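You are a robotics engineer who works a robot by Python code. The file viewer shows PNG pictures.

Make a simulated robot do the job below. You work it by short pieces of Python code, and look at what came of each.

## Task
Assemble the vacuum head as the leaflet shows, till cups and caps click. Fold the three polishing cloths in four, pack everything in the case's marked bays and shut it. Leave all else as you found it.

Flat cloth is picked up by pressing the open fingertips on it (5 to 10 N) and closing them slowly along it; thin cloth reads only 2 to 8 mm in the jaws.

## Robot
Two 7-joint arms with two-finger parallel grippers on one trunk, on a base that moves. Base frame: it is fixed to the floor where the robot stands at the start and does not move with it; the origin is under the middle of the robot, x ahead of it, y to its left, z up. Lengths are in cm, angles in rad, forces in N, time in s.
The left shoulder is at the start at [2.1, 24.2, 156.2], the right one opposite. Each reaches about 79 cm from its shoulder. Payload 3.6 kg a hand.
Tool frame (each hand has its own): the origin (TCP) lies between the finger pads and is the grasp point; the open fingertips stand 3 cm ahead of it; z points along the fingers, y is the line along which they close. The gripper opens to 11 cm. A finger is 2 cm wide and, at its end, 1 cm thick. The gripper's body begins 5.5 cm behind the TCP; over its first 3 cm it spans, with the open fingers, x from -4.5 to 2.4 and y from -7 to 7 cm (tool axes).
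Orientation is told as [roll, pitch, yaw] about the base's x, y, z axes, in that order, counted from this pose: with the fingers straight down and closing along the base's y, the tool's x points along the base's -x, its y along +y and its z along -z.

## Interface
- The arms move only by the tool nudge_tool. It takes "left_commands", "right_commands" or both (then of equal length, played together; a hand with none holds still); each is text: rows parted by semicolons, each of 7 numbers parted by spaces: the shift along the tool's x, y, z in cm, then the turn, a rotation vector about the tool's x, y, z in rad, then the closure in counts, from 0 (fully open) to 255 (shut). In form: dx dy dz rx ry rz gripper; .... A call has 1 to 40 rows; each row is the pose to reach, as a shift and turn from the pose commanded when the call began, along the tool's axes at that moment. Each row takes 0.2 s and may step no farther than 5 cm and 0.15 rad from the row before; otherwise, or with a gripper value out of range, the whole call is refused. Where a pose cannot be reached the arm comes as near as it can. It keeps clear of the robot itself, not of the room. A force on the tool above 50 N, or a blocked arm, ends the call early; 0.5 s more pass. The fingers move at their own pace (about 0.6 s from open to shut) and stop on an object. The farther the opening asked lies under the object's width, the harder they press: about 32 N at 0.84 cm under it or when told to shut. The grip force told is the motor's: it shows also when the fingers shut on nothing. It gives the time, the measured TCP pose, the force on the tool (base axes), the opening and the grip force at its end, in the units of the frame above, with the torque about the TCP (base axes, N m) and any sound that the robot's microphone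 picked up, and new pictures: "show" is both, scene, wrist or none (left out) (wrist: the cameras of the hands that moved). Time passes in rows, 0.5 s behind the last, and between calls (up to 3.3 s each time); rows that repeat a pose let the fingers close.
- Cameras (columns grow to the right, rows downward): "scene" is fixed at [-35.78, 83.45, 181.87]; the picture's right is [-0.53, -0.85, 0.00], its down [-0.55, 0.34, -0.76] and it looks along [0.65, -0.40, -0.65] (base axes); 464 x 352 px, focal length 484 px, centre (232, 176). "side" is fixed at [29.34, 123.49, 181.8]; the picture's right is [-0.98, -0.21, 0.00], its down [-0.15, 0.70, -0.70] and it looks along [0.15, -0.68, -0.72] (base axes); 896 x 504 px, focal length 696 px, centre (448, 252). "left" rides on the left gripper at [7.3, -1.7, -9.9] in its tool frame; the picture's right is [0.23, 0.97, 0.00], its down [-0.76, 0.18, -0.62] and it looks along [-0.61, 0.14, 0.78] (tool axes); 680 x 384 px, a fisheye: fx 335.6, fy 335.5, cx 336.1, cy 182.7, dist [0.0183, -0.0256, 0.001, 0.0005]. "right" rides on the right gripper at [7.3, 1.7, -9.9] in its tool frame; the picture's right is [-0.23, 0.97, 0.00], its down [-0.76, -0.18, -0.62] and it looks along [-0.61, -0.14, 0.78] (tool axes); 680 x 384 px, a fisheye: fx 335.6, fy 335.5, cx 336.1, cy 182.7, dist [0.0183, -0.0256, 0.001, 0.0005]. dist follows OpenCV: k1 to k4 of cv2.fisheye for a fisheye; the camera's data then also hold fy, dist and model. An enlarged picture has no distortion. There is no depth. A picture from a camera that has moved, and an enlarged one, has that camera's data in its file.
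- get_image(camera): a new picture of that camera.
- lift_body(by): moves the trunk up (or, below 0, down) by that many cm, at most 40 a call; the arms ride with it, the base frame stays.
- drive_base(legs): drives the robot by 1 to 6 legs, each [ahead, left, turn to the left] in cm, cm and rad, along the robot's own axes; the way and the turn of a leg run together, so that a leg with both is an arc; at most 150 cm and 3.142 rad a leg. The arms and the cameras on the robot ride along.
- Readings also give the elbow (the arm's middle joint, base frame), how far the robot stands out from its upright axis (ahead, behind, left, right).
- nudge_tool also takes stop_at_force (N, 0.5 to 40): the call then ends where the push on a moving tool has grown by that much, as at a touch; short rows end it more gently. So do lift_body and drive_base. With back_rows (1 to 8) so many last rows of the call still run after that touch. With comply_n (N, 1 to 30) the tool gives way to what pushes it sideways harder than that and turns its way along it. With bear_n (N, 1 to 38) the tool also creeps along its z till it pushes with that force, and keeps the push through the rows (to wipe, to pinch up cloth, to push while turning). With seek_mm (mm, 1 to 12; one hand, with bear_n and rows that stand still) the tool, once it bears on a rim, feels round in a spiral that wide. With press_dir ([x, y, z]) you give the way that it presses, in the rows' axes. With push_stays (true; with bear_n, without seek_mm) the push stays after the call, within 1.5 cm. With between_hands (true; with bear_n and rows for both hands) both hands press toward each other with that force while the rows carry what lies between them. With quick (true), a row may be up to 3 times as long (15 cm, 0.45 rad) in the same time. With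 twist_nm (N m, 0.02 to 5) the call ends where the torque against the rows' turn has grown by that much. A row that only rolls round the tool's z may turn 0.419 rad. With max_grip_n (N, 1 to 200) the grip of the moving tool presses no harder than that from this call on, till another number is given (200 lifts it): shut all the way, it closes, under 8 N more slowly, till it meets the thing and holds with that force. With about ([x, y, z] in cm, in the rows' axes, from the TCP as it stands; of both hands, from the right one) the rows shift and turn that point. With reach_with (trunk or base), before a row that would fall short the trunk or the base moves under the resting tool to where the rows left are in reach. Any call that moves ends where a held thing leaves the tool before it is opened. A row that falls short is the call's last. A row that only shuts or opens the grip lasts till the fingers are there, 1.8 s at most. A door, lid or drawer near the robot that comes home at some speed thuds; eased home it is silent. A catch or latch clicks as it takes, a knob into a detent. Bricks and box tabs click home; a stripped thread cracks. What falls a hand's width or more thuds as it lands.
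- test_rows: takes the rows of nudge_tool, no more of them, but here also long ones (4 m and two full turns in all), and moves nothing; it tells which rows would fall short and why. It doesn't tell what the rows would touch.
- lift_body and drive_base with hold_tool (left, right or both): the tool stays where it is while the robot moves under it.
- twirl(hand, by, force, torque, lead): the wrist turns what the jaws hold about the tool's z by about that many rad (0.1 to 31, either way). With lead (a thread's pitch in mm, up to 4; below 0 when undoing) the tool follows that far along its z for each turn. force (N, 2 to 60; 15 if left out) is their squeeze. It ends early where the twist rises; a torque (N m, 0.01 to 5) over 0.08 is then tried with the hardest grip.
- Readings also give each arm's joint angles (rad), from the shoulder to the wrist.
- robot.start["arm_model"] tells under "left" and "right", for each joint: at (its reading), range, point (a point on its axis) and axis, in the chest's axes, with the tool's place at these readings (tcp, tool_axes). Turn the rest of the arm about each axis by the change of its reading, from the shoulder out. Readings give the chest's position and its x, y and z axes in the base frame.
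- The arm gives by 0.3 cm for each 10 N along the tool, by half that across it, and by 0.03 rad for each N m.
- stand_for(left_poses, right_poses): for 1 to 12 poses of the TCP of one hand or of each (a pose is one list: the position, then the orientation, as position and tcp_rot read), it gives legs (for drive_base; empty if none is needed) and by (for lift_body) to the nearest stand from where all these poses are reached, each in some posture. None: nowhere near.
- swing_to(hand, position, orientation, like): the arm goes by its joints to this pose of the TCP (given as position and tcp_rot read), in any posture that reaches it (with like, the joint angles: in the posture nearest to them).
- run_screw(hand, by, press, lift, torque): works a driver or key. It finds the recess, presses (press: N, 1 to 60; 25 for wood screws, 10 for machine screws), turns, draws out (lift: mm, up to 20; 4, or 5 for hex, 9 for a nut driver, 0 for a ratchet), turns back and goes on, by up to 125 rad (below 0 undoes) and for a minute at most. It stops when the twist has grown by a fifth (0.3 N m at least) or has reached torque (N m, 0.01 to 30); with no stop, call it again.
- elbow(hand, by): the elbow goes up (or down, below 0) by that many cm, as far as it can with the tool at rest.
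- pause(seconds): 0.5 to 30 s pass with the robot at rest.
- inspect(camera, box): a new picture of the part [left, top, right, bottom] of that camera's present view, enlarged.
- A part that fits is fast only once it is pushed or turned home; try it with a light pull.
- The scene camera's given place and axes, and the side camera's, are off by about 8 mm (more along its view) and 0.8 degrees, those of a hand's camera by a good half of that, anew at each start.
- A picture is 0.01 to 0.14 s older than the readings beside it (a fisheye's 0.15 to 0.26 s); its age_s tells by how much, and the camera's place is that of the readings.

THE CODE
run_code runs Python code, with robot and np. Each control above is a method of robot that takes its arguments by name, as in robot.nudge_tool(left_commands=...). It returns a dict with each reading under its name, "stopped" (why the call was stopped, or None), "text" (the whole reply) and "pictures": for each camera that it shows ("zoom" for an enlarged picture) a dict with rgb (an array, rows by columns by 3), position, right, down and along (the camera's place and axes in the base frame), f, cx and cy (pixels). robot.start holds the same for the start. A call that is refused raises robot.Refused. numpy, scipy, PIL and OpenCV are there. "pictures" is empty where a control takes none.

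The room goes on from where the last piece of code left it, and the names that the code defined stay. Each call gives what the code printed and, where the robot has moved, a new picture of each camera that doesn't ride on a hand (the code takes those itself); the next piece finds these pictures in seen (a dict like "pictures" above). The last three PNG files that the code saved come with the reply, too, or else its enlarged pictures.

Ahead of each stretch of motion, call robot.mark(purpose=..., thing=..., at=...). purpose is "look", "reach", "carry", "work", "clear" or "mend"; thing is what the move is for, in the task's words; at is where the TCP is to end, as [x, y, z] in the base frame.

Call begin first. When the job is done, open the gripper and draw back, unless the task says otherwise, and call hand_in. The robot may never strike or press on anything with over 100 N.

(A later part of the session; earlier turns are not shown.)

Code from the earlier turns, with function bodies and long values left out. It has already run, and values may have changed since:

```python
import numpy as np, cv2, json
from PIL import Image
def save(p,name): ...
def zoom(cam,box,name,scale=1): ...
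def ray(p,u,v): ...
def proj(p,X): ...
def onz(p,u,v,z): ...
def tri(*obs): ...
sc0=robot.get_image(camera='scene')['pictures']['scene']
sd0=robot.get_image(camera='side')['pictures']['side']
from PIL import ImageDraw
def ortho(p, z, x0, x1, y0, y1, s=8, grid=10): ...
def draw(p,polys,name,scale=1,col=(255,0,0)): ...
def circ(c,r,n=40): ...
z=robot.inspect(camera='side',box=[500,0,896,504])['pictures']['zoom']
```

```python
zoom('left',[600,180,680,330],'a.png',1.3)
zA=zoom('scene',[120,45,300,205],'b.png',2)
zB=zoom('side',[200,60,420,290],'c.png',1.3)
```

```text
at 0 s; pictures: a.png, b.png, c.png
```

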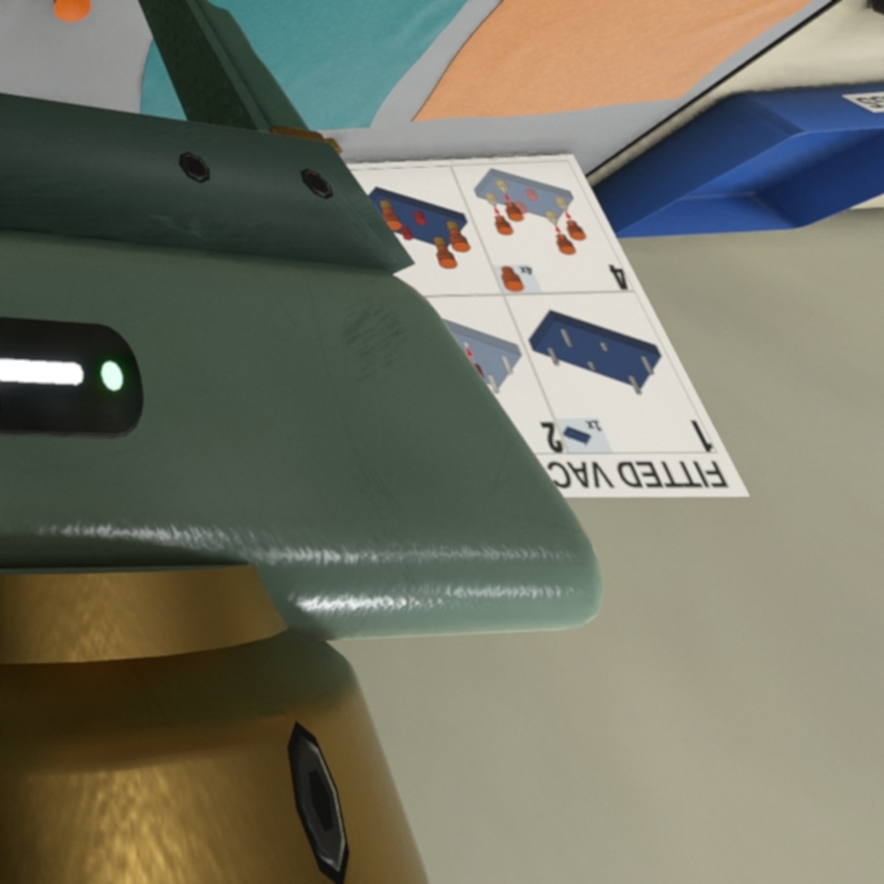

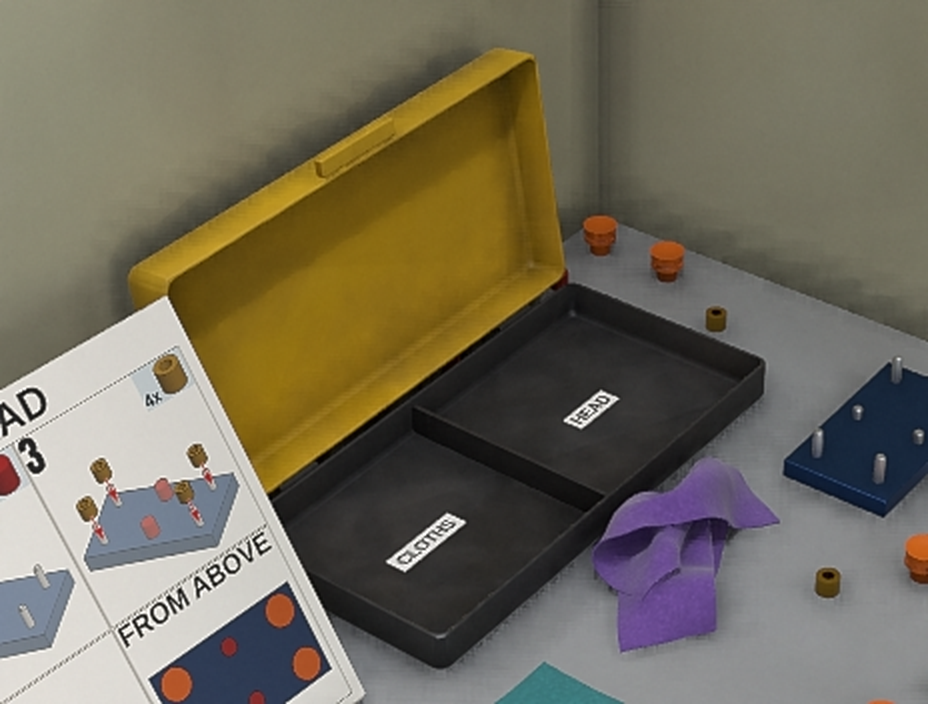

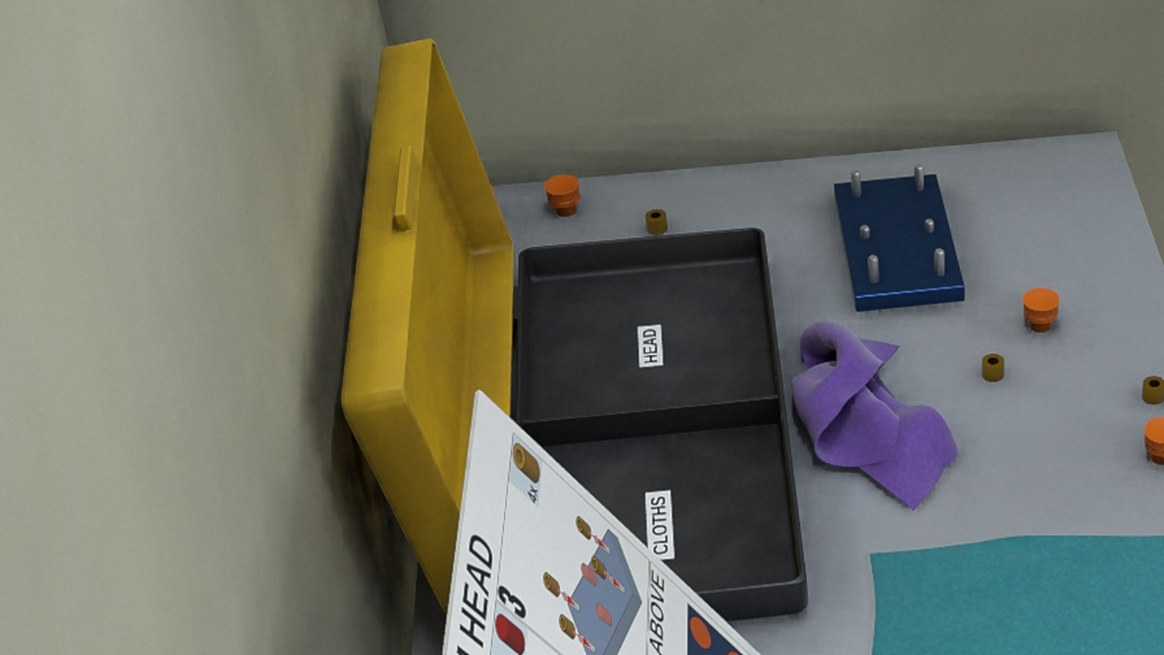

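```python
A=lambda u,v:(zA,(u+.5)/2-.5,(v+.5)/2-.5)
B=lambda u,v:(zB,(u+.5)/1.3-.5,(v+.5)/1.3-.5)
TA=0.372; TO=np.array([50.,-29.,0]); eu=np.array([np.cos(TA),np.sin(TA),0]); ev=np.array([-np.sin(TA),np.cos(TA),0]); ez=np.array([0,0,1.])
def toT(X): X=np.asarray(X,float)-TO; return np.stack([X@eu,X@ev,X[...,2]],-1)
def frT(u,v,z): return TO+u*eu+v*ev+z*ez
for k,(a,b) in {'lid top right front':((534,56),(433,41)),'lid top right back':((499,48),(386,47)),'lid top left front':((168,284),(403,390)),'lid top left back':((130,272),(342,400)),
 'lid bottom right':((564,272),(511,243)),'case back right':((573,285),(523,252)),'case front right':((763,361),(760,231)),'case front left':((440,636),(803,576)),'div front':((604,498),(779,398)),
 'tab left':((320,164),(400,219)),'tab right':((391,120),(407,147)),'head label':((591,410),(650,346)),'cloths label':((426,542),(659,524)),'cupC':((667,250),(562,185)),'sp3':((716,312),(656,214)),'leaflet top right':((167,297),(478,391))}.items():
    X,e=tri(A(*a),B(*b)); print(k,X,toT(X),e)
for k,(a,z) in {'cupD top':((600,224),82.3),'cupC':((667,250),82.3),'cap top':((561,271),81.2),'table corner':((611,222),79.3)}.items():
    X=onz(*A(*a),z); print(k,X,toT(X))
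for k,(a,z) in {'table corner':((1116,132),79.2),'table edge':((495,185),79.2),'table back edge':((417,570),79.2)}.items():
    X=onz(*B(*a),z); print(k,X,toT(X))
# walls: floor line
for uv in [(565,296),(896,256)]:
    X=onz(sd0,*uv,0); print('skirting bottom',X,toT(X))
print('corner of walls', [toT(onz(*A(600,120),z)) for z in (80,85,90,95)])
print(toT([0,0,0]))
```

```text
lid top right front [ 96.76   4.38 102.99] [ 55.69  14.1  102.99] [0.69, 0.69]
lid top right back [ 99.97   5.69 102.75] [ 59.16  14.15 102.75] [0.6, 0.6]
lid top left front [ 82.72  41.85 102.58] [ 56.23  54.11 102.58] [0.27, 0.27]
lid top left back [ 86.14  43.2  102.21] [ 59.92  54.13 102.21] [0.2, 0.2]
lid bottom right [94.6   2.94 83.64] [53.15 13.54 83.64] [0.68, 0.68]
case back right [93.95  2.45 82.5 ] [52.37 13.32 82.5 ] [0.71, 0.71]
case front right [75.54 -4.01 83.04] [32.87 14.   83.04] [0.87, 0.87]
case front left [61.17 33.64 82.78] [33.17 54.3  82.78] [0.43, 0.43]
div front [68.12 15.79 82.64] [33.16 35.14 82.64] [0.57, 0.57]
tab left [ 89.21  26.99 103.93] [ 56.88  37.91 103.93] [0.53, 0.53]
tab right [ 91.79  19.74 104.28] [ 56.64  30.21 104.28] [0.46, 0.46]
head label [81.17  8.69 79.77] [42.74 23.78 79.77] [0.67, 0.67]
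cloths label [73.94 27.85 79.6 ] [42.97 44.26 79.6 ] [0.5, 0.5]
cupC [94.24 -7.32 82.49] [49.09  4.12 82.49] [0.82, 0.82]
sp3 [85.69 -6.63 81.2 ] [41.38  7.87 81.2 ] [0.77, 0.77]
leaflet top right [ 76.23  44.35 105.92] [ 51.09  58.8  105.92] [0.33, 0.33]
cupD top [102.35  -5.86  82.3 ] [57.18  2.53 82.3 ]
cupC [95.61 -8.52 82.3 ] [49.93  2.5  82.3 ]
cap top [99.07  0.25 81.2 ] [56.35  9.41 81.2 ]
table corner [106.28  -9.6   79.3 ] [59.48 -2.38 79.3 ]
table corner [ 49.37 -28.79  79.2 ] [-0.51  0.43 79.2 ]
table edge [101.46  -9.07  79.2 ] [55.19 -0.14 79.2 ]
table back edge [89.2  36.24 79.2 ] [60.23 46.53 79.2 ]
skirting bottom [ 23.24 -37.99   0.  ] [-28.2    1.35   0.  ]
skirting bottom [-92.36 -82.7    0.  ] [-152.15    1.72    0.  ]
corner of walls [array([ 70.89, -16.24,  80.  ]), array([65.5 , -8.77, 85.  ]), array([60.1, -1.3, 90. ]), array([54.71,  6.17, 95.  ])]
[-36.04  45.19   0.  ]
at 0 s; pictures: none, as the robot has not moved
```

```python
from scipy.spatial.transform import Rotation as Rot
R0=np.diag([-1.,1,-1])
def Rof(rpy): return Rot.from_euler('xyz',rpy).as_matrix()@R0
def rpy_of(R): return Rot.from_matrix(R@R0.T).as_euler('xyz')
st=robot.start
def pose(r,h): return np.array(r[h+'_position'],float),Rof(r[h+'_tcp_rot'])
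def boxlines(lo,hi,P,R):
    c=np.array([[x,y,z] for x in (lo[0],hi[0]) for y in (lo[1],hi[1]) for z in (lo[2],hi[2])]); c=c@R.T+P
    return [c[[a,b]] for a in range(8) for b in range(a+1,8) if bin(a^b).count('1')==1]
P,R=pose(st,'left')
z=robot.inspect(camera='side',box=[520,10,700,180])['pictures']['zoom']
L=boxlines([-4.5,-7,-8.5],[2.4,7,-5.5],P,R)+[[P+R@np.array(q)] for q in ([0,0,0],[0,6,3],[0,-6,3],[7.3,-1.7,-9.9],[0,0,-13.5],[0,0,-19])]
draw(z,L,'a.png',1.5)
z=robot.inspect(camera='scene',box=[325,85,425,190])['pictures']['zoom']
draw(z,L,'b.png',2.5)
print(R)
```

```text
[[-1. -0.  0.]
 [-0.  1.  0.]
 [-0.  0. -1.]]
at 0 s; pictures: a.png, b.png
```

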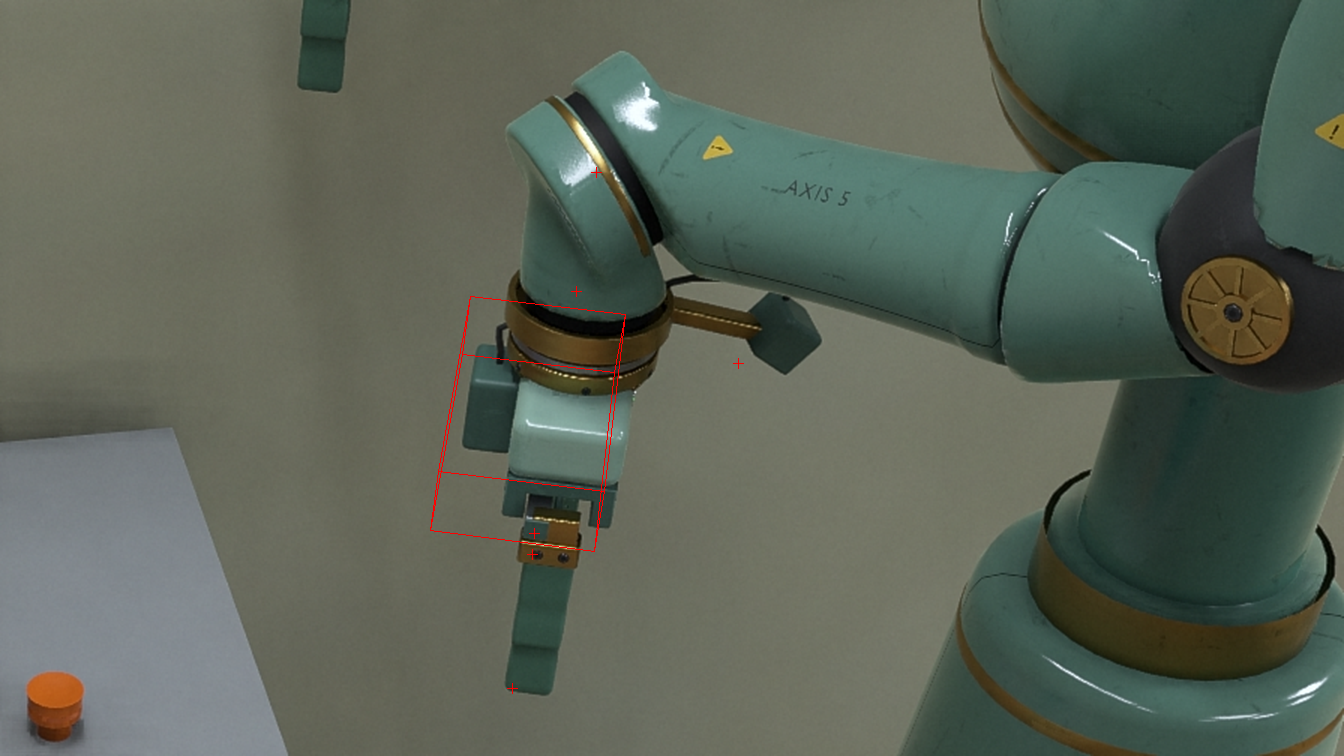

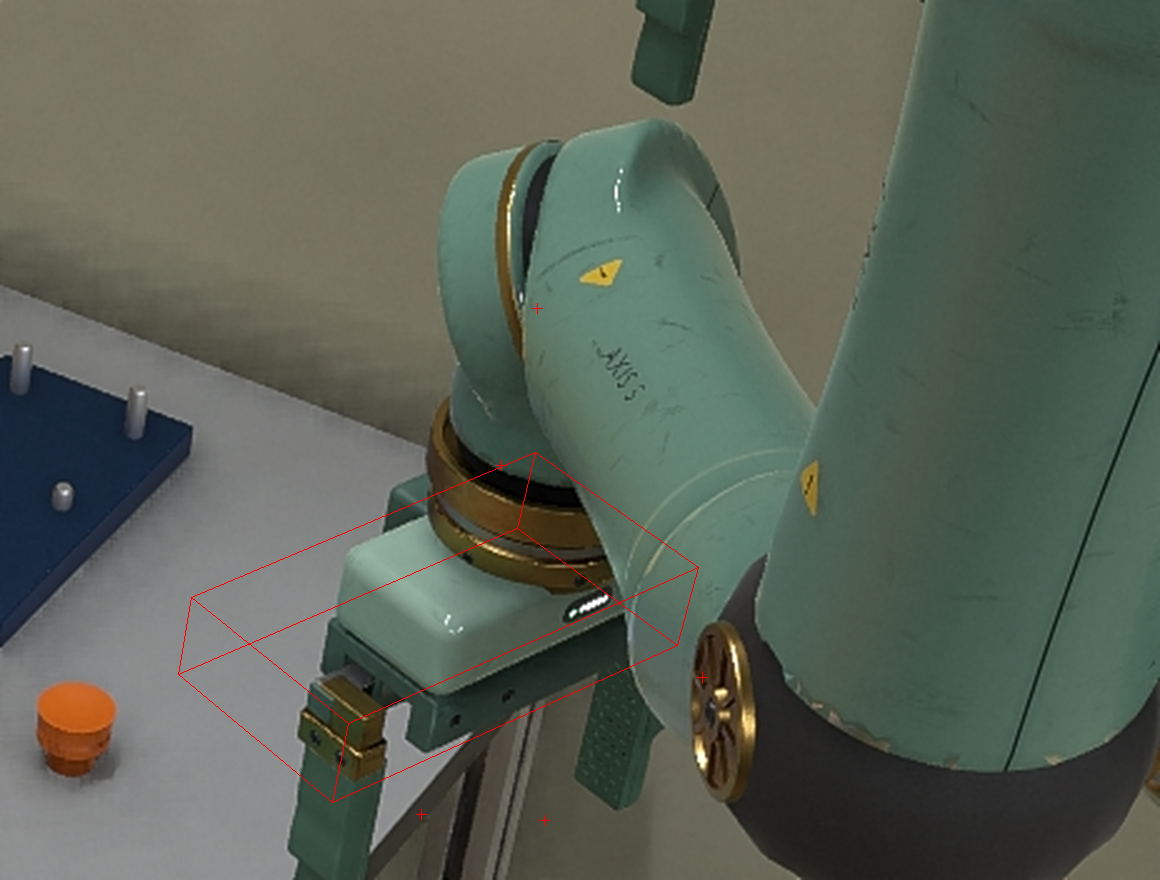

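```python
z=robot.inspect(camera='side',box=[620,0,896,330])['pictures']['zoom']
off=np.array([-0.6,0,0])
draw(z,[circ([0,0,h],r) for h,r in [(60,14),(79,12),(97,10),(115,10),(125,13),(135,14)]],'a.png',1.5)
z=robot.inspect(camera='scene',box=[330,0,464,352])['pictures']['zoom']
draw(z,[circ([0,0,h],r) for h,r in [(60,14),(79,12),(97,10),(115,10),(125,13),(135,14)]],'b.png',2)
# gripper plate width in hand cameras
for h,p,pp in (('left',im_left,[(48,275),(582,340),(205,90),(441,172)]),('right',im_right,[(108,315),(592,262),(237,165),(457,88)])):
    P,R=pose(st,h)
    for (u,v),xx in zip(pp,(2.4,2.4,0,0)):
        o,d=ray(p,u,v); o=R.T@(o-P); d=R.T@d
        print(h,o+d*(xx-o[0])/d[0])
AM=robot.start['arm_model']
def fk(h,q,full=False):
    m=AM[h]; Rr=np.eye(3); t=np.zeros(3); pts=[];axs=[]
    for i in range(7):
        p=np.array(m['point'][i]); a=np.array(m['axis'][i]); a=a/np.linalg.norm(a)
        pts.append(Rr@p+t); axs.append(Rr@a)
        Ri=Rot.from_rotvec(a*(q[i]-m['at'][i])).as_matrix()
        t=t+Rr@(p-Ri@p); Rr=Rr@Ri
    P=Rr@np.array(m['tcp'])+t; Rt=Rr@np.array(m['tool_axes']).T
    return (P,Rt,np.array(pts),np.array(axs)) if full else (P,Rt)
print(fk('right',st['right_joint angles']))
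```

```text
left [ 2.4  -5.78 -7.62]
left [ 2.4   5.36 -7.73]
left [-0.   -6.7   5.17]
left [0.   4.86 1.74]
right [ 2.4  -4.91 -6.95]
right [ 2.4   5.24 -7.13]
right [ 0.   -4.56  2.17]
right [0.   6.31 5.44]
(array([ 41.5 , -19.19, -43.52]), array([[-1.,  0., -0.],
       [ 0.,  1., -0.],
       [ 0., -0., -1.]]))
at 0 s; pictures: a.png, b.png
```

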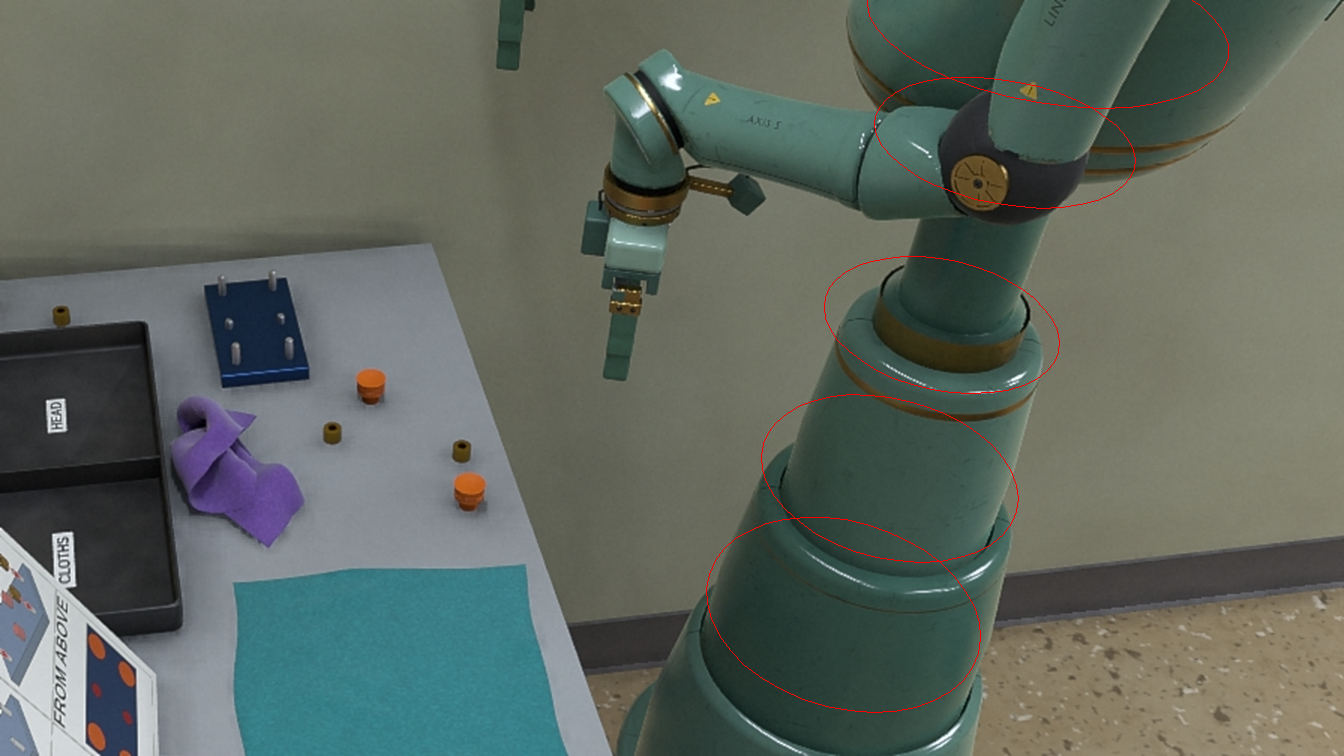

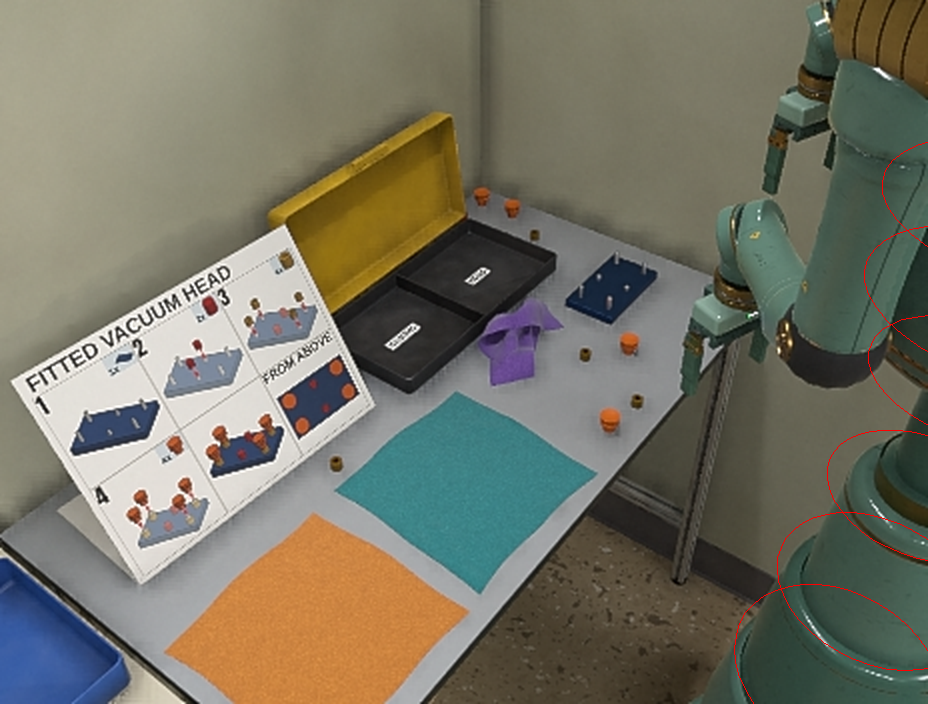

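```python
def Rz(a): return Rot.from_euler('z',a).as_matrix()
def Rtool(t,az,flip=True):
    # wrist leans by t (deg) toward table azimuth az (deg from +u); flip: camera on the side away from the lean
    t=np.radians(t);a=np.radians(az); d=np.cos(a)*eu+np.sin(a)*ev
    z=-np.cos(t)*ez-np.sin(t)*d; x=np.cos(t)*d-np.sin(t)*ez
    if flip: x=-x
    return np.stack([x,np.cross(z,x),z],1)
def ik(h,P,R,q0,C,Rc,qref=None,it=60,wn=0.15):
    Pl=Rc.T@(P-C); Rl=Rc.T@R; q=np.array(q0,float); rg=np.array(AM[h]['range'])
    for k in range(it):
        p,r,pts,ax=fk(h,q,True)
        e=np.r_[(Pl-p)/30,Rot.from_matrix(Rl@r.T).as_rotvec()]
        J=np.vstack([np.cross(ax,p-pts).T/30,ax.T])
        Jp=J.T@np.linalg.inv(J@J.T+1e-4*np.eye(6))
        dq=Jp@e
        if qref is not None and k<it-8: dq+=wn*(np.eye(7)-Jp@J)@(qref-q)
        n=np.abs(dq).max()
        if n>0.4: dq*=0.4/n
        q=np.clip(q+dq,rg[:,0],rg[:,1])
        if qref is None and np.linalg.norm(e)<1e-4: break
    p,r,pts,ax=fk(h,q,True)
    return q,np.linalg.norm(Pl-p)+30*np.linalg.norm(Rot.from_matrix(Rl@r.T).as_rotvec()),pts@Rc.T+C
def tipP(X,R,back=2.5): return X-R[:,2]*back
tg={'cap1':(frT(55.5,11,80.3),Rtool(35,205)),'cupD':(frT(56.4,4.1,81.5),Rtool(35,150)),'cupC':(frT(49,4.1,81.5),Rtool(30,150)),'sp3':(frT(41.4,7.9,80.3),Rtool(30,170)),
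'pin near t35':(frT(18.6,13.7,82),Rtool(35,160)),'pin nr t35':(frT(18.6,7.8,84),Rtool(35,150)),'pin near v':(frT(18.6,19.8,82),Rtool(0,170)),'sp2':(frT(4,35.7,80.3),Rtool(0,200)),'cupB':(frT(4.9,42.4,81.5),Rtool(0,200)),'sp4':(frT(32.2,71.9,80.3),Rtool(30,230))}
for (u,v,hd,zs_) in [(-20,44,0.5,118),(-20,46,0.55,122)]:
    C=frT(u,v,zs_);Rc=Rz(TA+hd); print('stand',u,v,hd,zs_,'shoulder',toT(C+Rc@np.array([2,-24.2,0])))
    for k,(X,R) in tg.items():
        q,e,pts=ik('right',tipP(X,R),R,[0.5,0.1,0,1.3,2.3,2.0,0],C,Rc,qref=np.array([0.5,0.1,0,1.3,2.3,2.0,0]))
        print('  ',k,q,round(e,2),'elbow',toT(pts[3]))
```

```text
stand -20 44 0.5 118 shoulder [ -6.64  23.72 118.  ]
   cap1 [ 0.76  0.49  0.94  0.78  2.86  1.47 -1.43] 0.1 elbow [18.33 18.39 99.95]
   cupD [0.66 0.57 0.46 0.82 2.7  1.28 0.01] 0.0 elbow [17.41 16.35 99.43]
   cupC [ 0.38  0.51  0.58  1.27  2.65  1.65 -0.16] 0.0 elbow [11.88 15.06 94.33]
   sp3 [ 0.08  0.38  0.69  1.68  2.84  1.75 -0.5 ] 0.0 elbow [ 3.6  14.12 90.04]
   pin near t35 [-0.56 -0.11  0.63  2.51  2.68  1.7  -0.18] 1.28 elbow [-20.44  18.33  90.39]
   pin nr t35 [-0.47 -0.09  0.85  2.51  2.67  1.86 -0.26] 0.35 elbow [-17.85  18.5   89.22]
   pin near v [-0.38  0.6   0.37  2.32  2.78  2.65 -0.26] 0.0 elbow [-3.79  4.36 93.58]
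   sp2 [-0.09  0.64 -0.67  2.51  2.46  2.7   0.03] 2.93 elbow [ 1.51  8.59 91.85]
   cupB [ 0.29  0.54 -0.95  2.42  2.5   2.84  0.15] 0.0 elbow [ 8.43 15.98 91.71]
   sp4 [ 0.65 -0.29 -0.24  1.07  2.65  1.48 -0.45] 0.0 elbow [ 6.5  41.82 96.1 ]
stand -20 46 0.55 122 shoulder [ -5.65  26.41 122.  ]
   cap1 [ 0.75  0.59  1.14  0.57  2.86  1.3  -1.52] 0.07 elbow [ 19.55  18.97 105.04]
   cupD [0.61 0.64 0.54 0.67 2.78 1.09 0.04] 0.0 elbow [ 18.15  17.91 103.58]
   cupC [ 0.31  0.52  0.7   1.18  2.74  1.48 -0.14] 0.0 elbow [11.84 17.06 97.81]
   sp3 [ 0.08  0.31  0.87  1.59  2.86  1.61 -0.61] 0.4 elbow [ 3.88 18.75 93.2 ]
   pin near t35 [-0.61 -0.19  0.74  2.4   2.85  1.45 -0.15] 0.0 elbow [-21.41  21.46  95.38]
   pin nr t35 [-0.5  -0.17  0.95  2.39  2.84  1.6  -0.22] 0.0 elbow [-18.83  21.96  93.93]
   pin near v [-0.46  0.4   0.51  2.25  2.75  2.5  -0.38] 0.0 elbow [-7.34  9.63 95.63]
   sp2 [-0.46  0.47 -0.37  2.51  2.45  2.42 -0.09] 0.0 elbow [-7.35  9.82 95.51]
   cupB [-0.07  0.5  -0.69  2.41  2.39  2.65  0.02] 0.0 elbow [ 1.31 15.25 93.61]
   sp4 [ 0.55 -0.21 -0.23  1.14  2.7   1.42 -0.44] 0.0 elbow [ 6.15 41.98 97.55]
at 0 s; pictures: none, as the robot has not moved
```

```python
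S={'r':robot.start}
def upd(r,quiet=False,hands=('left','right')):
    S['r']=r
    if not quiet:
        print('t',r.get('time_s'),'stopped:',r.get('stopped'))
        for h in hands:
            if h+'_position' in r:
                print(' ',h,'T',toT(r[h+'_position']),'rot',np.array(r[h+'_tcp_rot']),'F',r[h+'_ft_force'],'w',r[h+'_grip_width'],'gf',r[h+'_grip_force'],'elbow',toT(r[h+'_elbow']),'q',np.array(r[h+'_joint angles']))
        known=('time_s','left_','right_','trunk travel','robot x','stands out','chest')
        for l in r['text'].split('\n'):
            if not l.startswith(known): print('  >>',l)
    return r
def leg_to(u,v,hd):
    x,y,th=S['r']['robot x, y, heading']; D=(frT(u,v,0)-np.array([x,y,0]))
    dth=TA+hd-th; d=Rz(-th-dth/2)@D
    if abs(dth)>1e-3: d=d*(dth/2)/np.sin(dth/2)
    return [float(d[0]),float(d[1]),float(dth)]
def where():
    x,y,th=S['r']['robot x, y, heading']; print('base T',toT([x,y,0])[:2],'hd',round(th-TA,3),'chest',toT(S['r']['chest position']),S['r']['stands out'])
l=leg_to(-20,46,0.55); print(l)
robot.mark(purpose='reach',thing='red caps',at=list(frT(25.5,51.3,112.5)))
upd(robot.drive_base(legs=[l])); where()
```

```text
[16.599235850600653, -0.7062094769366764, 0.917]
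t 3.3 stopped: None
  left T [ 0.92 65.49 98.25] rot [0.   0.   0.92] F [-0.1, 0.1, 0.1] w 11.02 gf 0.1 elbow [-26.91  68.04 125.11] q [ 0.04  0.   -0.65  1.37  0.53 -1.68  1.15]
  right T [ 25.49  50.97 112.51] rot [0.   0.01 0.91] F [0.2, 0.2, -0.1] w 11.02 gf 0.1 elbow [  3.56  32.76 126.99] q [ 0.28 -0.01 -0.15  1.55  2.32  2.33  2.44]
base T [-19.65  45.58] hd 0.546 chest [-19.92  46.   156.15] [48.0, 30.0, 31.0, 30.0]
at 3 s; pictures: scene, side
```

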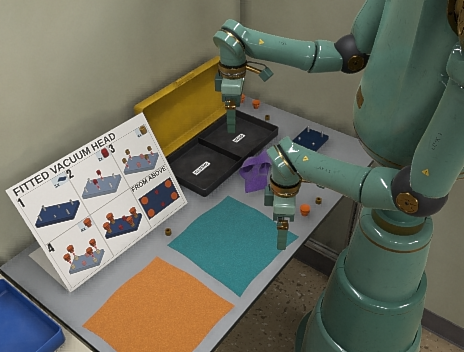

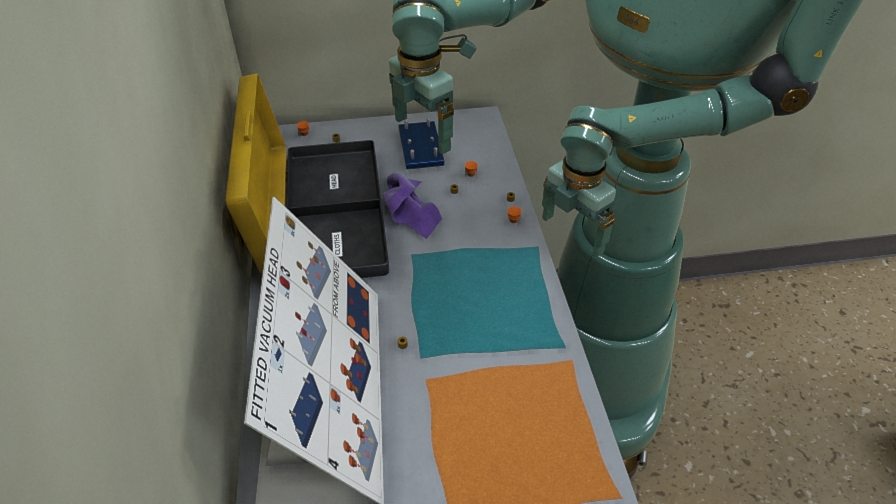

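```python
SN=[]
def snap(cam,box=None):
    r=robot.get_image(camera=cam) if box is None else robot.inspect(camera=cam,box=[int(round(b)) for b in box])
    p=r['pictures'][cam if box is None else 'zoom']; p=dict(p); p['cam']=cam
    if cam in('left','right'): p['tool']=pose(S['r'],cam)
    p['id']=len(SN); SN.append(p); return p
def show(p,name,scale=1):
    im=Image.fromarray(p['rgb'])
    if scale!=1: im=im.resize((int(im.width*scale),int(im.height*scale)),Image.LANCZOS)
    im.save(name)
for p,h in ((im_left,'left'),(im_right,'right')):
    p['cam']=h;p['tool']=pose(st,h);p['id']=len(SN);SN.append(p)
pl=snap('left');pr=snap('right')
Image.fromarray(np.vstack([pl['rgb'],pr['rgb']])).resize((1020,1152),Image.LANCZOS).save('a.png')
print(proj(pr,frT(45,11,80)))
p=snap('right',[0,150,200,350]); show(p,'b.png',1.4); print({k:v for k,v in p.items() if k!='rgb'})
```

```text
[70.39 90.32]
{'position': array([ 49.42,  23.09, 122.44]), 'right': array([-0.63,  0.78, -0.  ]), 'down': array([0.61, 0.5 , 0.62]), 'along': array([ 0.48,  0.39, -0.79]), 'f': 295.7, 'cx': 634.0, 'cy': 45.7, 'age_s': 0.184, 'cam': 'right', 'tool': (array([ 55.22,  27.75, 112.51]), array([[-0.61, -0.79, -0.01],
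       [-0.79,  0.61, -0.01],
       [ 0.01,  0.  , -1.  ]])), 'id': 4}
at 3 s; pictures: a.png, b.png
```

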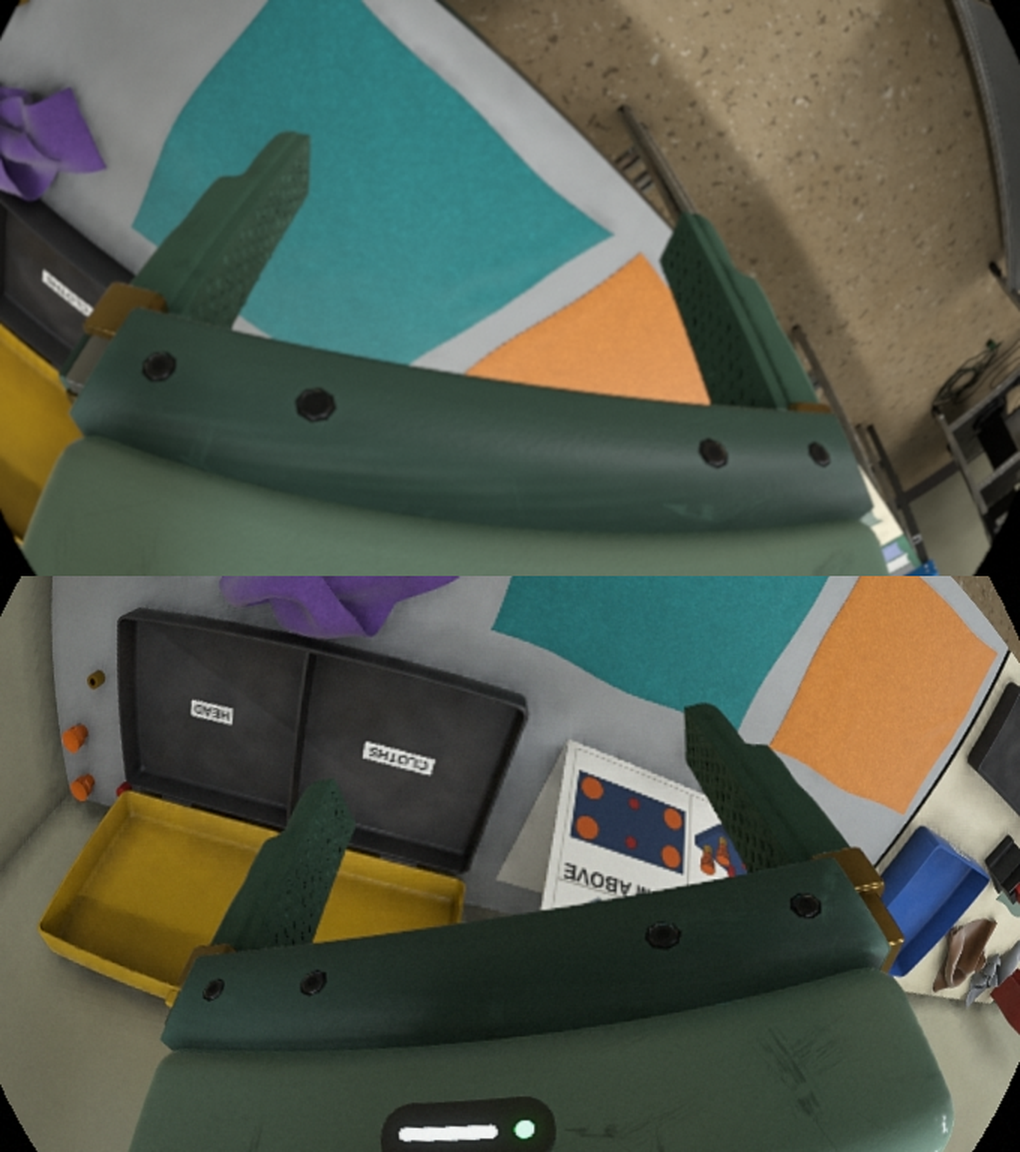

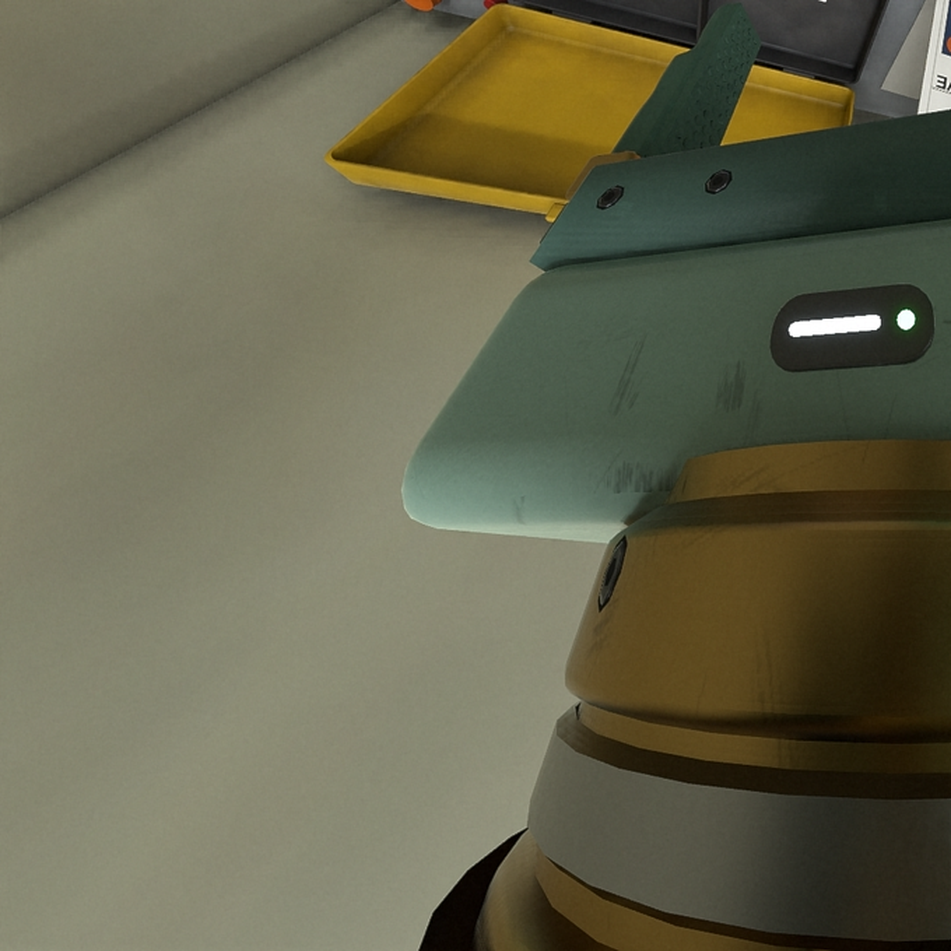

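```python
p=snap('right',[30,50,130,160]); show(p,'a.png',1.4)
p=snap('right',[290,100,400,230]); show(p,'b.png',1.4)
```

```text
at 3 s; pictures: a.png, b.png
```

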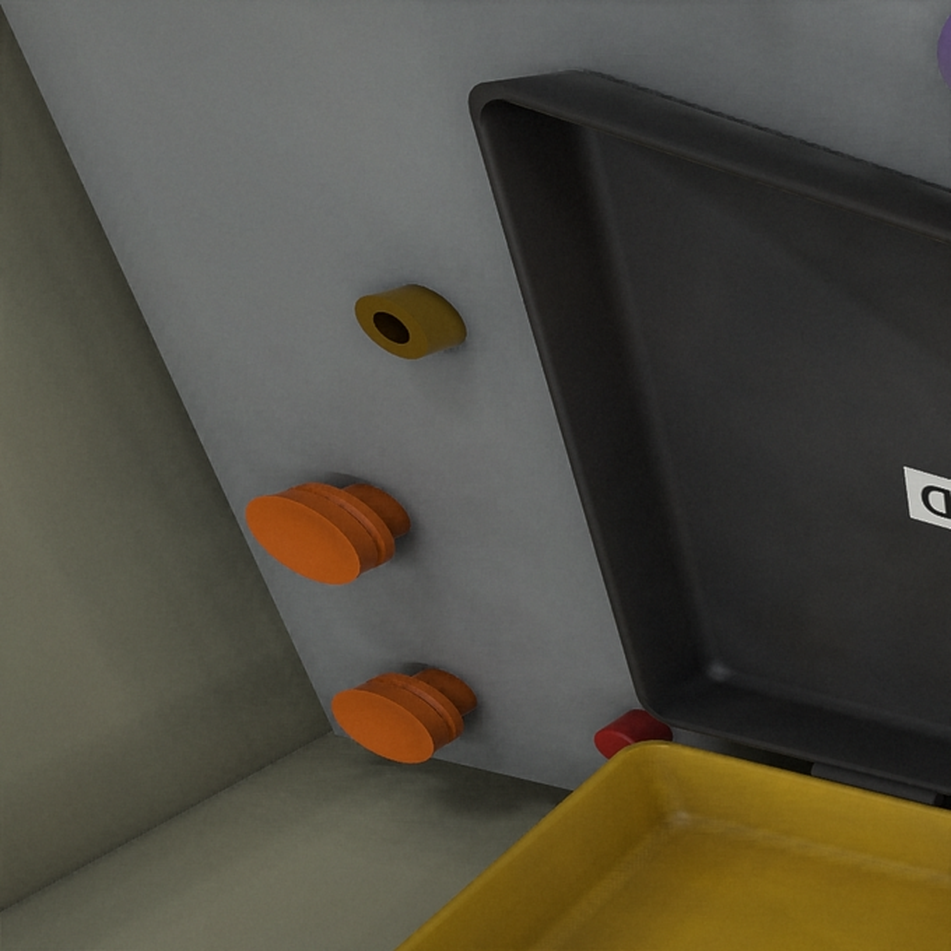

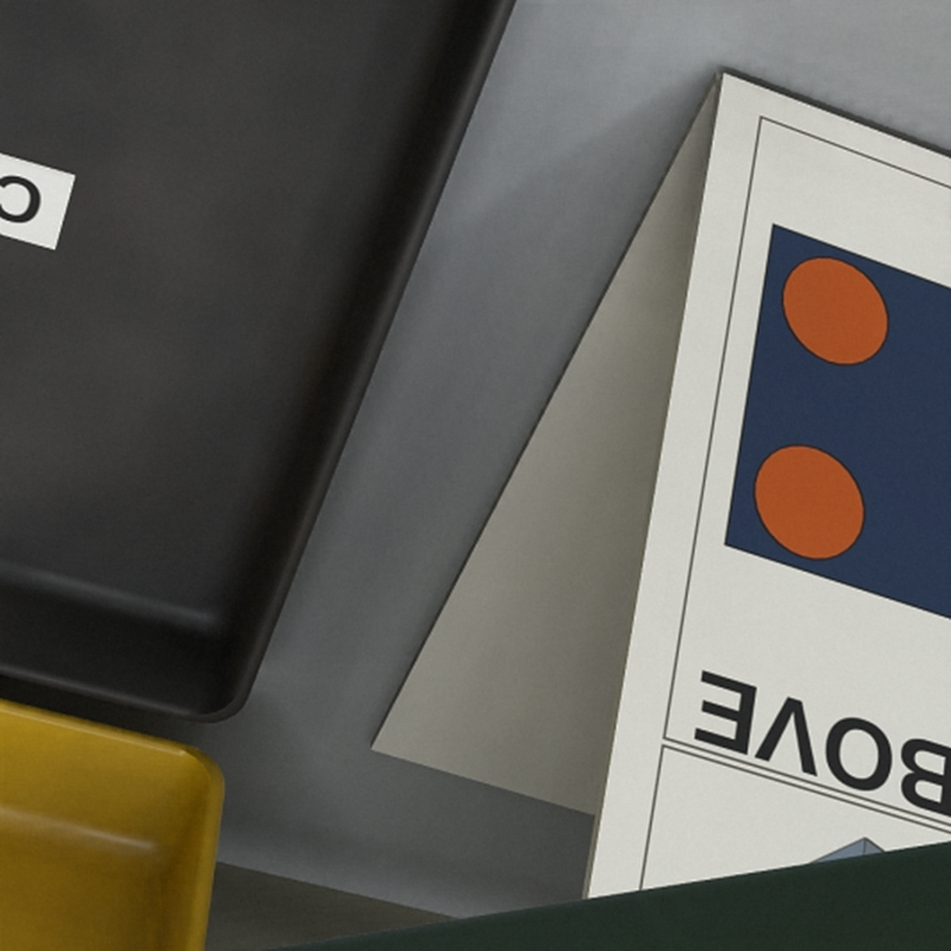

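```python
from scipy.spatial.transform import Slerp
def cnt(w): return int(round(np.clip(255*(1-w/11.0),0,255)))
G={'left':0,'right':0}
def cur(h): return pose(S['r'],h)
def dense(keys,blend=4.0,n=60):
    # keys: list of (P,R,count); returns dense arrays with rounded corners
    Ps=np.array([k[0] for k in keys],float); Rs=Rot.from_matrix(np.array([k[1] for k in keys])); Gs=np.array([k[2] for k in keys],float)
    m=len(keys); sl=Slerp(np.arange(m),Rs)
    ts=np.linspace(0,m-1,n*(m-1)+1)
    Pd=np.stack([np.interp(ts,np.arange(m),Ps[:,i]) for i in range(3)],1)
    for j in range(1,m-1):
        la=np.linalg.norm(Ps[j]-Ps[j-1]); lb=np.linalg.norm(Ps[j+1]-Ps[j])
        if min(la,lb)<1e-3 or blend<=0: continue
        fa=min(0.5,blend/la); fb=min(0.5,blend/lb)
        a=Ps[j]+(Ps[j-1]-Ps[j])*fa; b=Ps[j]+(Ps[j+1]-Ps[j])*fb
        idx=np.where((ts>j-fa)&(ts<j+fb))[0]
        s=np.where(ts[idx]<j,0.5*(ts[idx]-(j-fa))/fa,0.5+0.5*(ts[idx]-j)/fb)[:,None]
        Pd[idx]=(1-s)**2*a+2*s*(1-s)*Ps[j]+s**2*b
    return ts,Pd,sl(ts),np.interp(ts,np.arange(m),Gs)
def plan(paths,v=3.6,w=0.135,blend=4.0,vend=0.6):
    # paths: {hand:[(P,R,count or None),...]} same number of keys for both hands
    D={}
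    for h,ks in paths.items():
        P0,R0_=cur(h); keys=[(P0,R0_,G[h])]
        for k in ks: keys.append((np.array(k[0],float),keys[-1][1] if k[1] is None else k[1],keys[-1][2] if len(k)<3 or k[2] is None else k[2]))
        D[h]=dense(keys,blend)
    cost=0
    for h,(ts,Pd,Rd,Gd) in D.items():
        c=np.maximum(np.linalg.norm(np.diff(Pd,axis=0),axis=1)/v,(Rd[:-1].inv()*Rd[1:]).magnitude()/w)
        c=np.maximum(c,np.abs(np.diff(Gd))/200+1e-6); cost=np.maximum(cost,c)
    s=np.r_[0,np.cumsum(cost)]; T=s[-1]
    N=max(1,int(np.ceil(T+min(1.5,T*0.8))))
    while True:
        wts=np.ones(N); 
        if N>=3: wts[0]=0.55; wts[-1]=0.35
        if N>=5: wts[-2]=0.75
        if T/wts.sum()<=1.0: break
        N+=1
    sv=np.cumsum(wts)/wts.sum()*T
    out={}
    for h,(ts,Pd,Rd,Gd) in D.items():
        tt=np.clip(np.interp(sv,s,ts),0,ts[-1]); Rr=Slerp(ts,Rd)(tt).as_matrix()
        out[h]=[(np.array([np.interp(t,ts,Pd[:,i]) for i in range(3)]),Rr[j],int(round(np.interp(t,ts,Gd)))) for j,t in enumerate(tt)]
    return out
def rows_txt(h,rows,base=None):
    P0,R0_=cur(h) if base is None else base
    return '; '.join('%.3f %.3f %.3f %.4f %.4f %.4f %d'%(*(R0_.T@(P-P0)),*Rot.from_matrix(R0_.T@R).as_rotvec(),g) for P,R,g in rows)
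def test(paths,**k):
    out=plan(paths,**k); res=[]
    n=len(next(iter(out.values())))
    idx=list(range(n)) if n<=40 else list(np.linspace(0,n-1,40).round().astype(int))
    r=robot.test_rows(**{h+'_commands':rows_txt(h,[rows[i] for i in idx]) for h,rows in out.items()})
    print(n,'rows:',r['text']); return r
def run(out,quiet=False,**kw):
    n=len(next(iter(out.values())))
    for a in range(0,n,40):
        r=robot.nudge_tool(**{h+'_commands':rows_txt(h,rows[a:a+40]) for h,rows in out.items()},**kw)
        for h,rows in out.items(): G[h]=rows[a:a+40][-1][2]
        upd(r,quiet or a+40<n,hands=tuple(out))
        if r['stopped']: 
            if quiet or a+40<n: upd(r,hands=tuple(out))
            break
    return r
def go(paths,v=3.6,w=0.135,blend=4.0,quiet=False,**kw): return run(plan(paths,v,w,blend),quiet,**kw)
def mark(p,t,at): robot.mark(purpose=p,thing=t,at=[round(float(x),1) for x in at])
mark('reach','red caps',frT(25.5,51,98.5))
upd(robot.lift_body(by=-14,hold_tool='left'))
upd(robot.lift_body(by=-19,hold_tool='both')); where()
```

```text
t 5.1 stopped: None
  left T [ 0.9 65.4 98.3] rot [ 0.   -0.    0.92] F [0.0, 0.2, 0.0] w 11.02 gf 0.1 elbow [-28.07  65.9  118.  ] q [-0.03 -0.04 -0.56  1.66  0.61 -2.02  1.24]
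  right T [ 25.42  50.78 105.59] rot [0.   0.01 0.91] F [0.1, 0.1, 0.0] w 11.02 gf 0.1 elbow [  3.5   32.66 119.91] q [ 0.28 -0.01 -0.15  1.57  2.31  2.33  2.44]
  >> left hand out of reach, approached as far as the arm can: row 1
t 5.8 stopped: None
  left T [ 0.92 65.42 98.31] rot [ 0.   -0.    0.92] F [-0.1, 0.1, -0.3] w 11.02 gf 0.0 elbow [-28.02  65.46 116.89] q [-0.04 -0.06 -0.55  1.7   0.63 -2.08  1.25]
  right T [ 25.48  50.83 105.52] rot [0.   0.01 0.91] F [0.3, 0.3, -0.2] w 11.02 gf 0.0 elbow [  4.03  32.35 118.88] q [ 0.29  0.01 -0.17  1.59  2.3   2.39  2.42]
  >> left hand out of reach, approached as far as the arm can: row 1
base T [-19.67  45.57] hd 0.544 chest [-19.78  46.03 148.05] [48.0, 30.0, 30.0, 30.0]
at 6 s; pictures: scene, side
```

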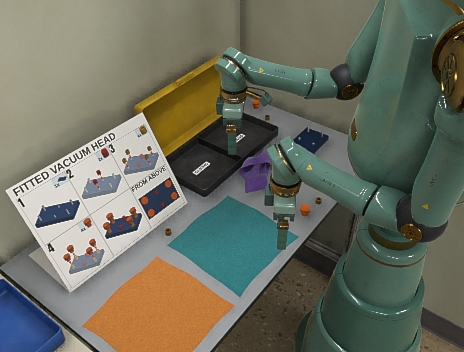

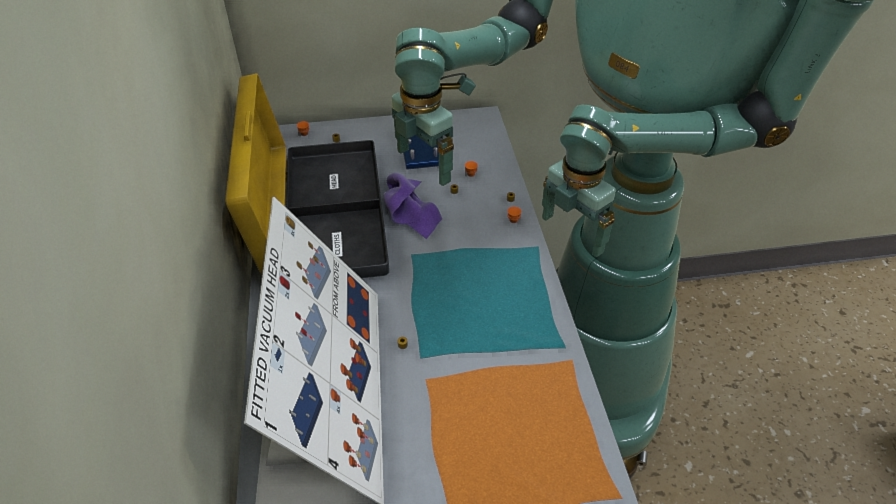

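```python
paths={'left':[(frT(1.5,76,97),Rtool(15,211,False),0),(frT(2,86,95),Rtool(30,211,False),0)],
       'right':[(frT(30,33,103),Rtool(12,110,True)if False else Rot.from_rotvec(-0.25*ev).as_matrix()@Rtool(0,290,False),cnt(8)),(frT(38,14,99),Rtool(35,190,True),cnt(4))]}
test(paths)
```

```text
23 rows: every row is in reach
at 6 s; pictures: scene, side
```

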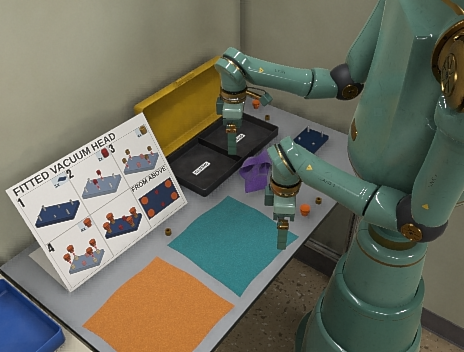

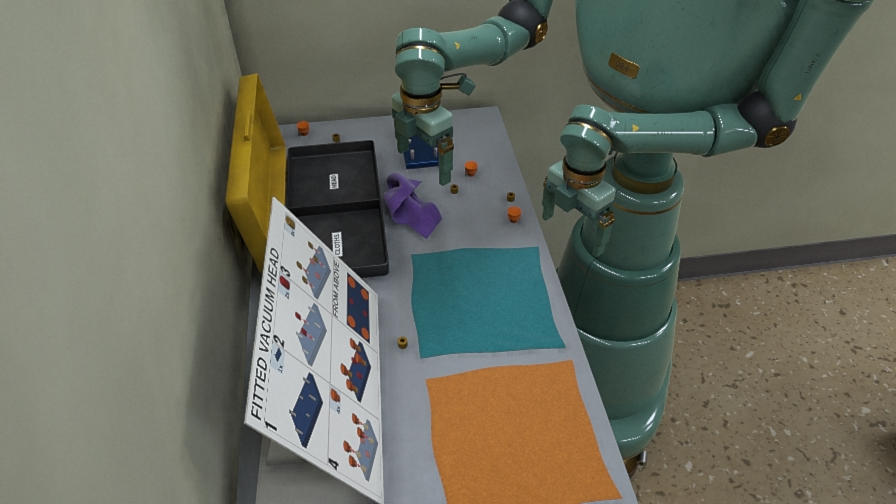

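```python
mark('reach','red caps',frT(38,14,99))
go(paths)
pr1=snap('right'); show(pr1,'a.png',1.5)
```

```text
t 11.4 stopped: None
  left T [ 1.97 85.99 94.96] rot [ 0.   -0.53  0.91] F [0.0, -0.1, 0.0] w 11.02 gf 0.1 elbow [-34.04  78.96 119.  ] q [ 0.02  0.42 -0.54  1.6   0.37 -1.12  0.93]
  right T [38.01 14.13 99.16] rot [ 0.    0.61 -2.6 ] F [-0.1, 0.0, 0.0] w 4.11 gf 0.1 elbow [  6.67  31.96 119.81] q [ 0.44 -0.04  1.41  1.45  2.85  1.39 -1.51]
  >> left joints allow a turn about the tool's z of: [5.585, -1.571]
  >> right joints allow a turn about the tool's z of: [5.411, -1.396]
at 11 s; pictures: scene, side, a.png
```

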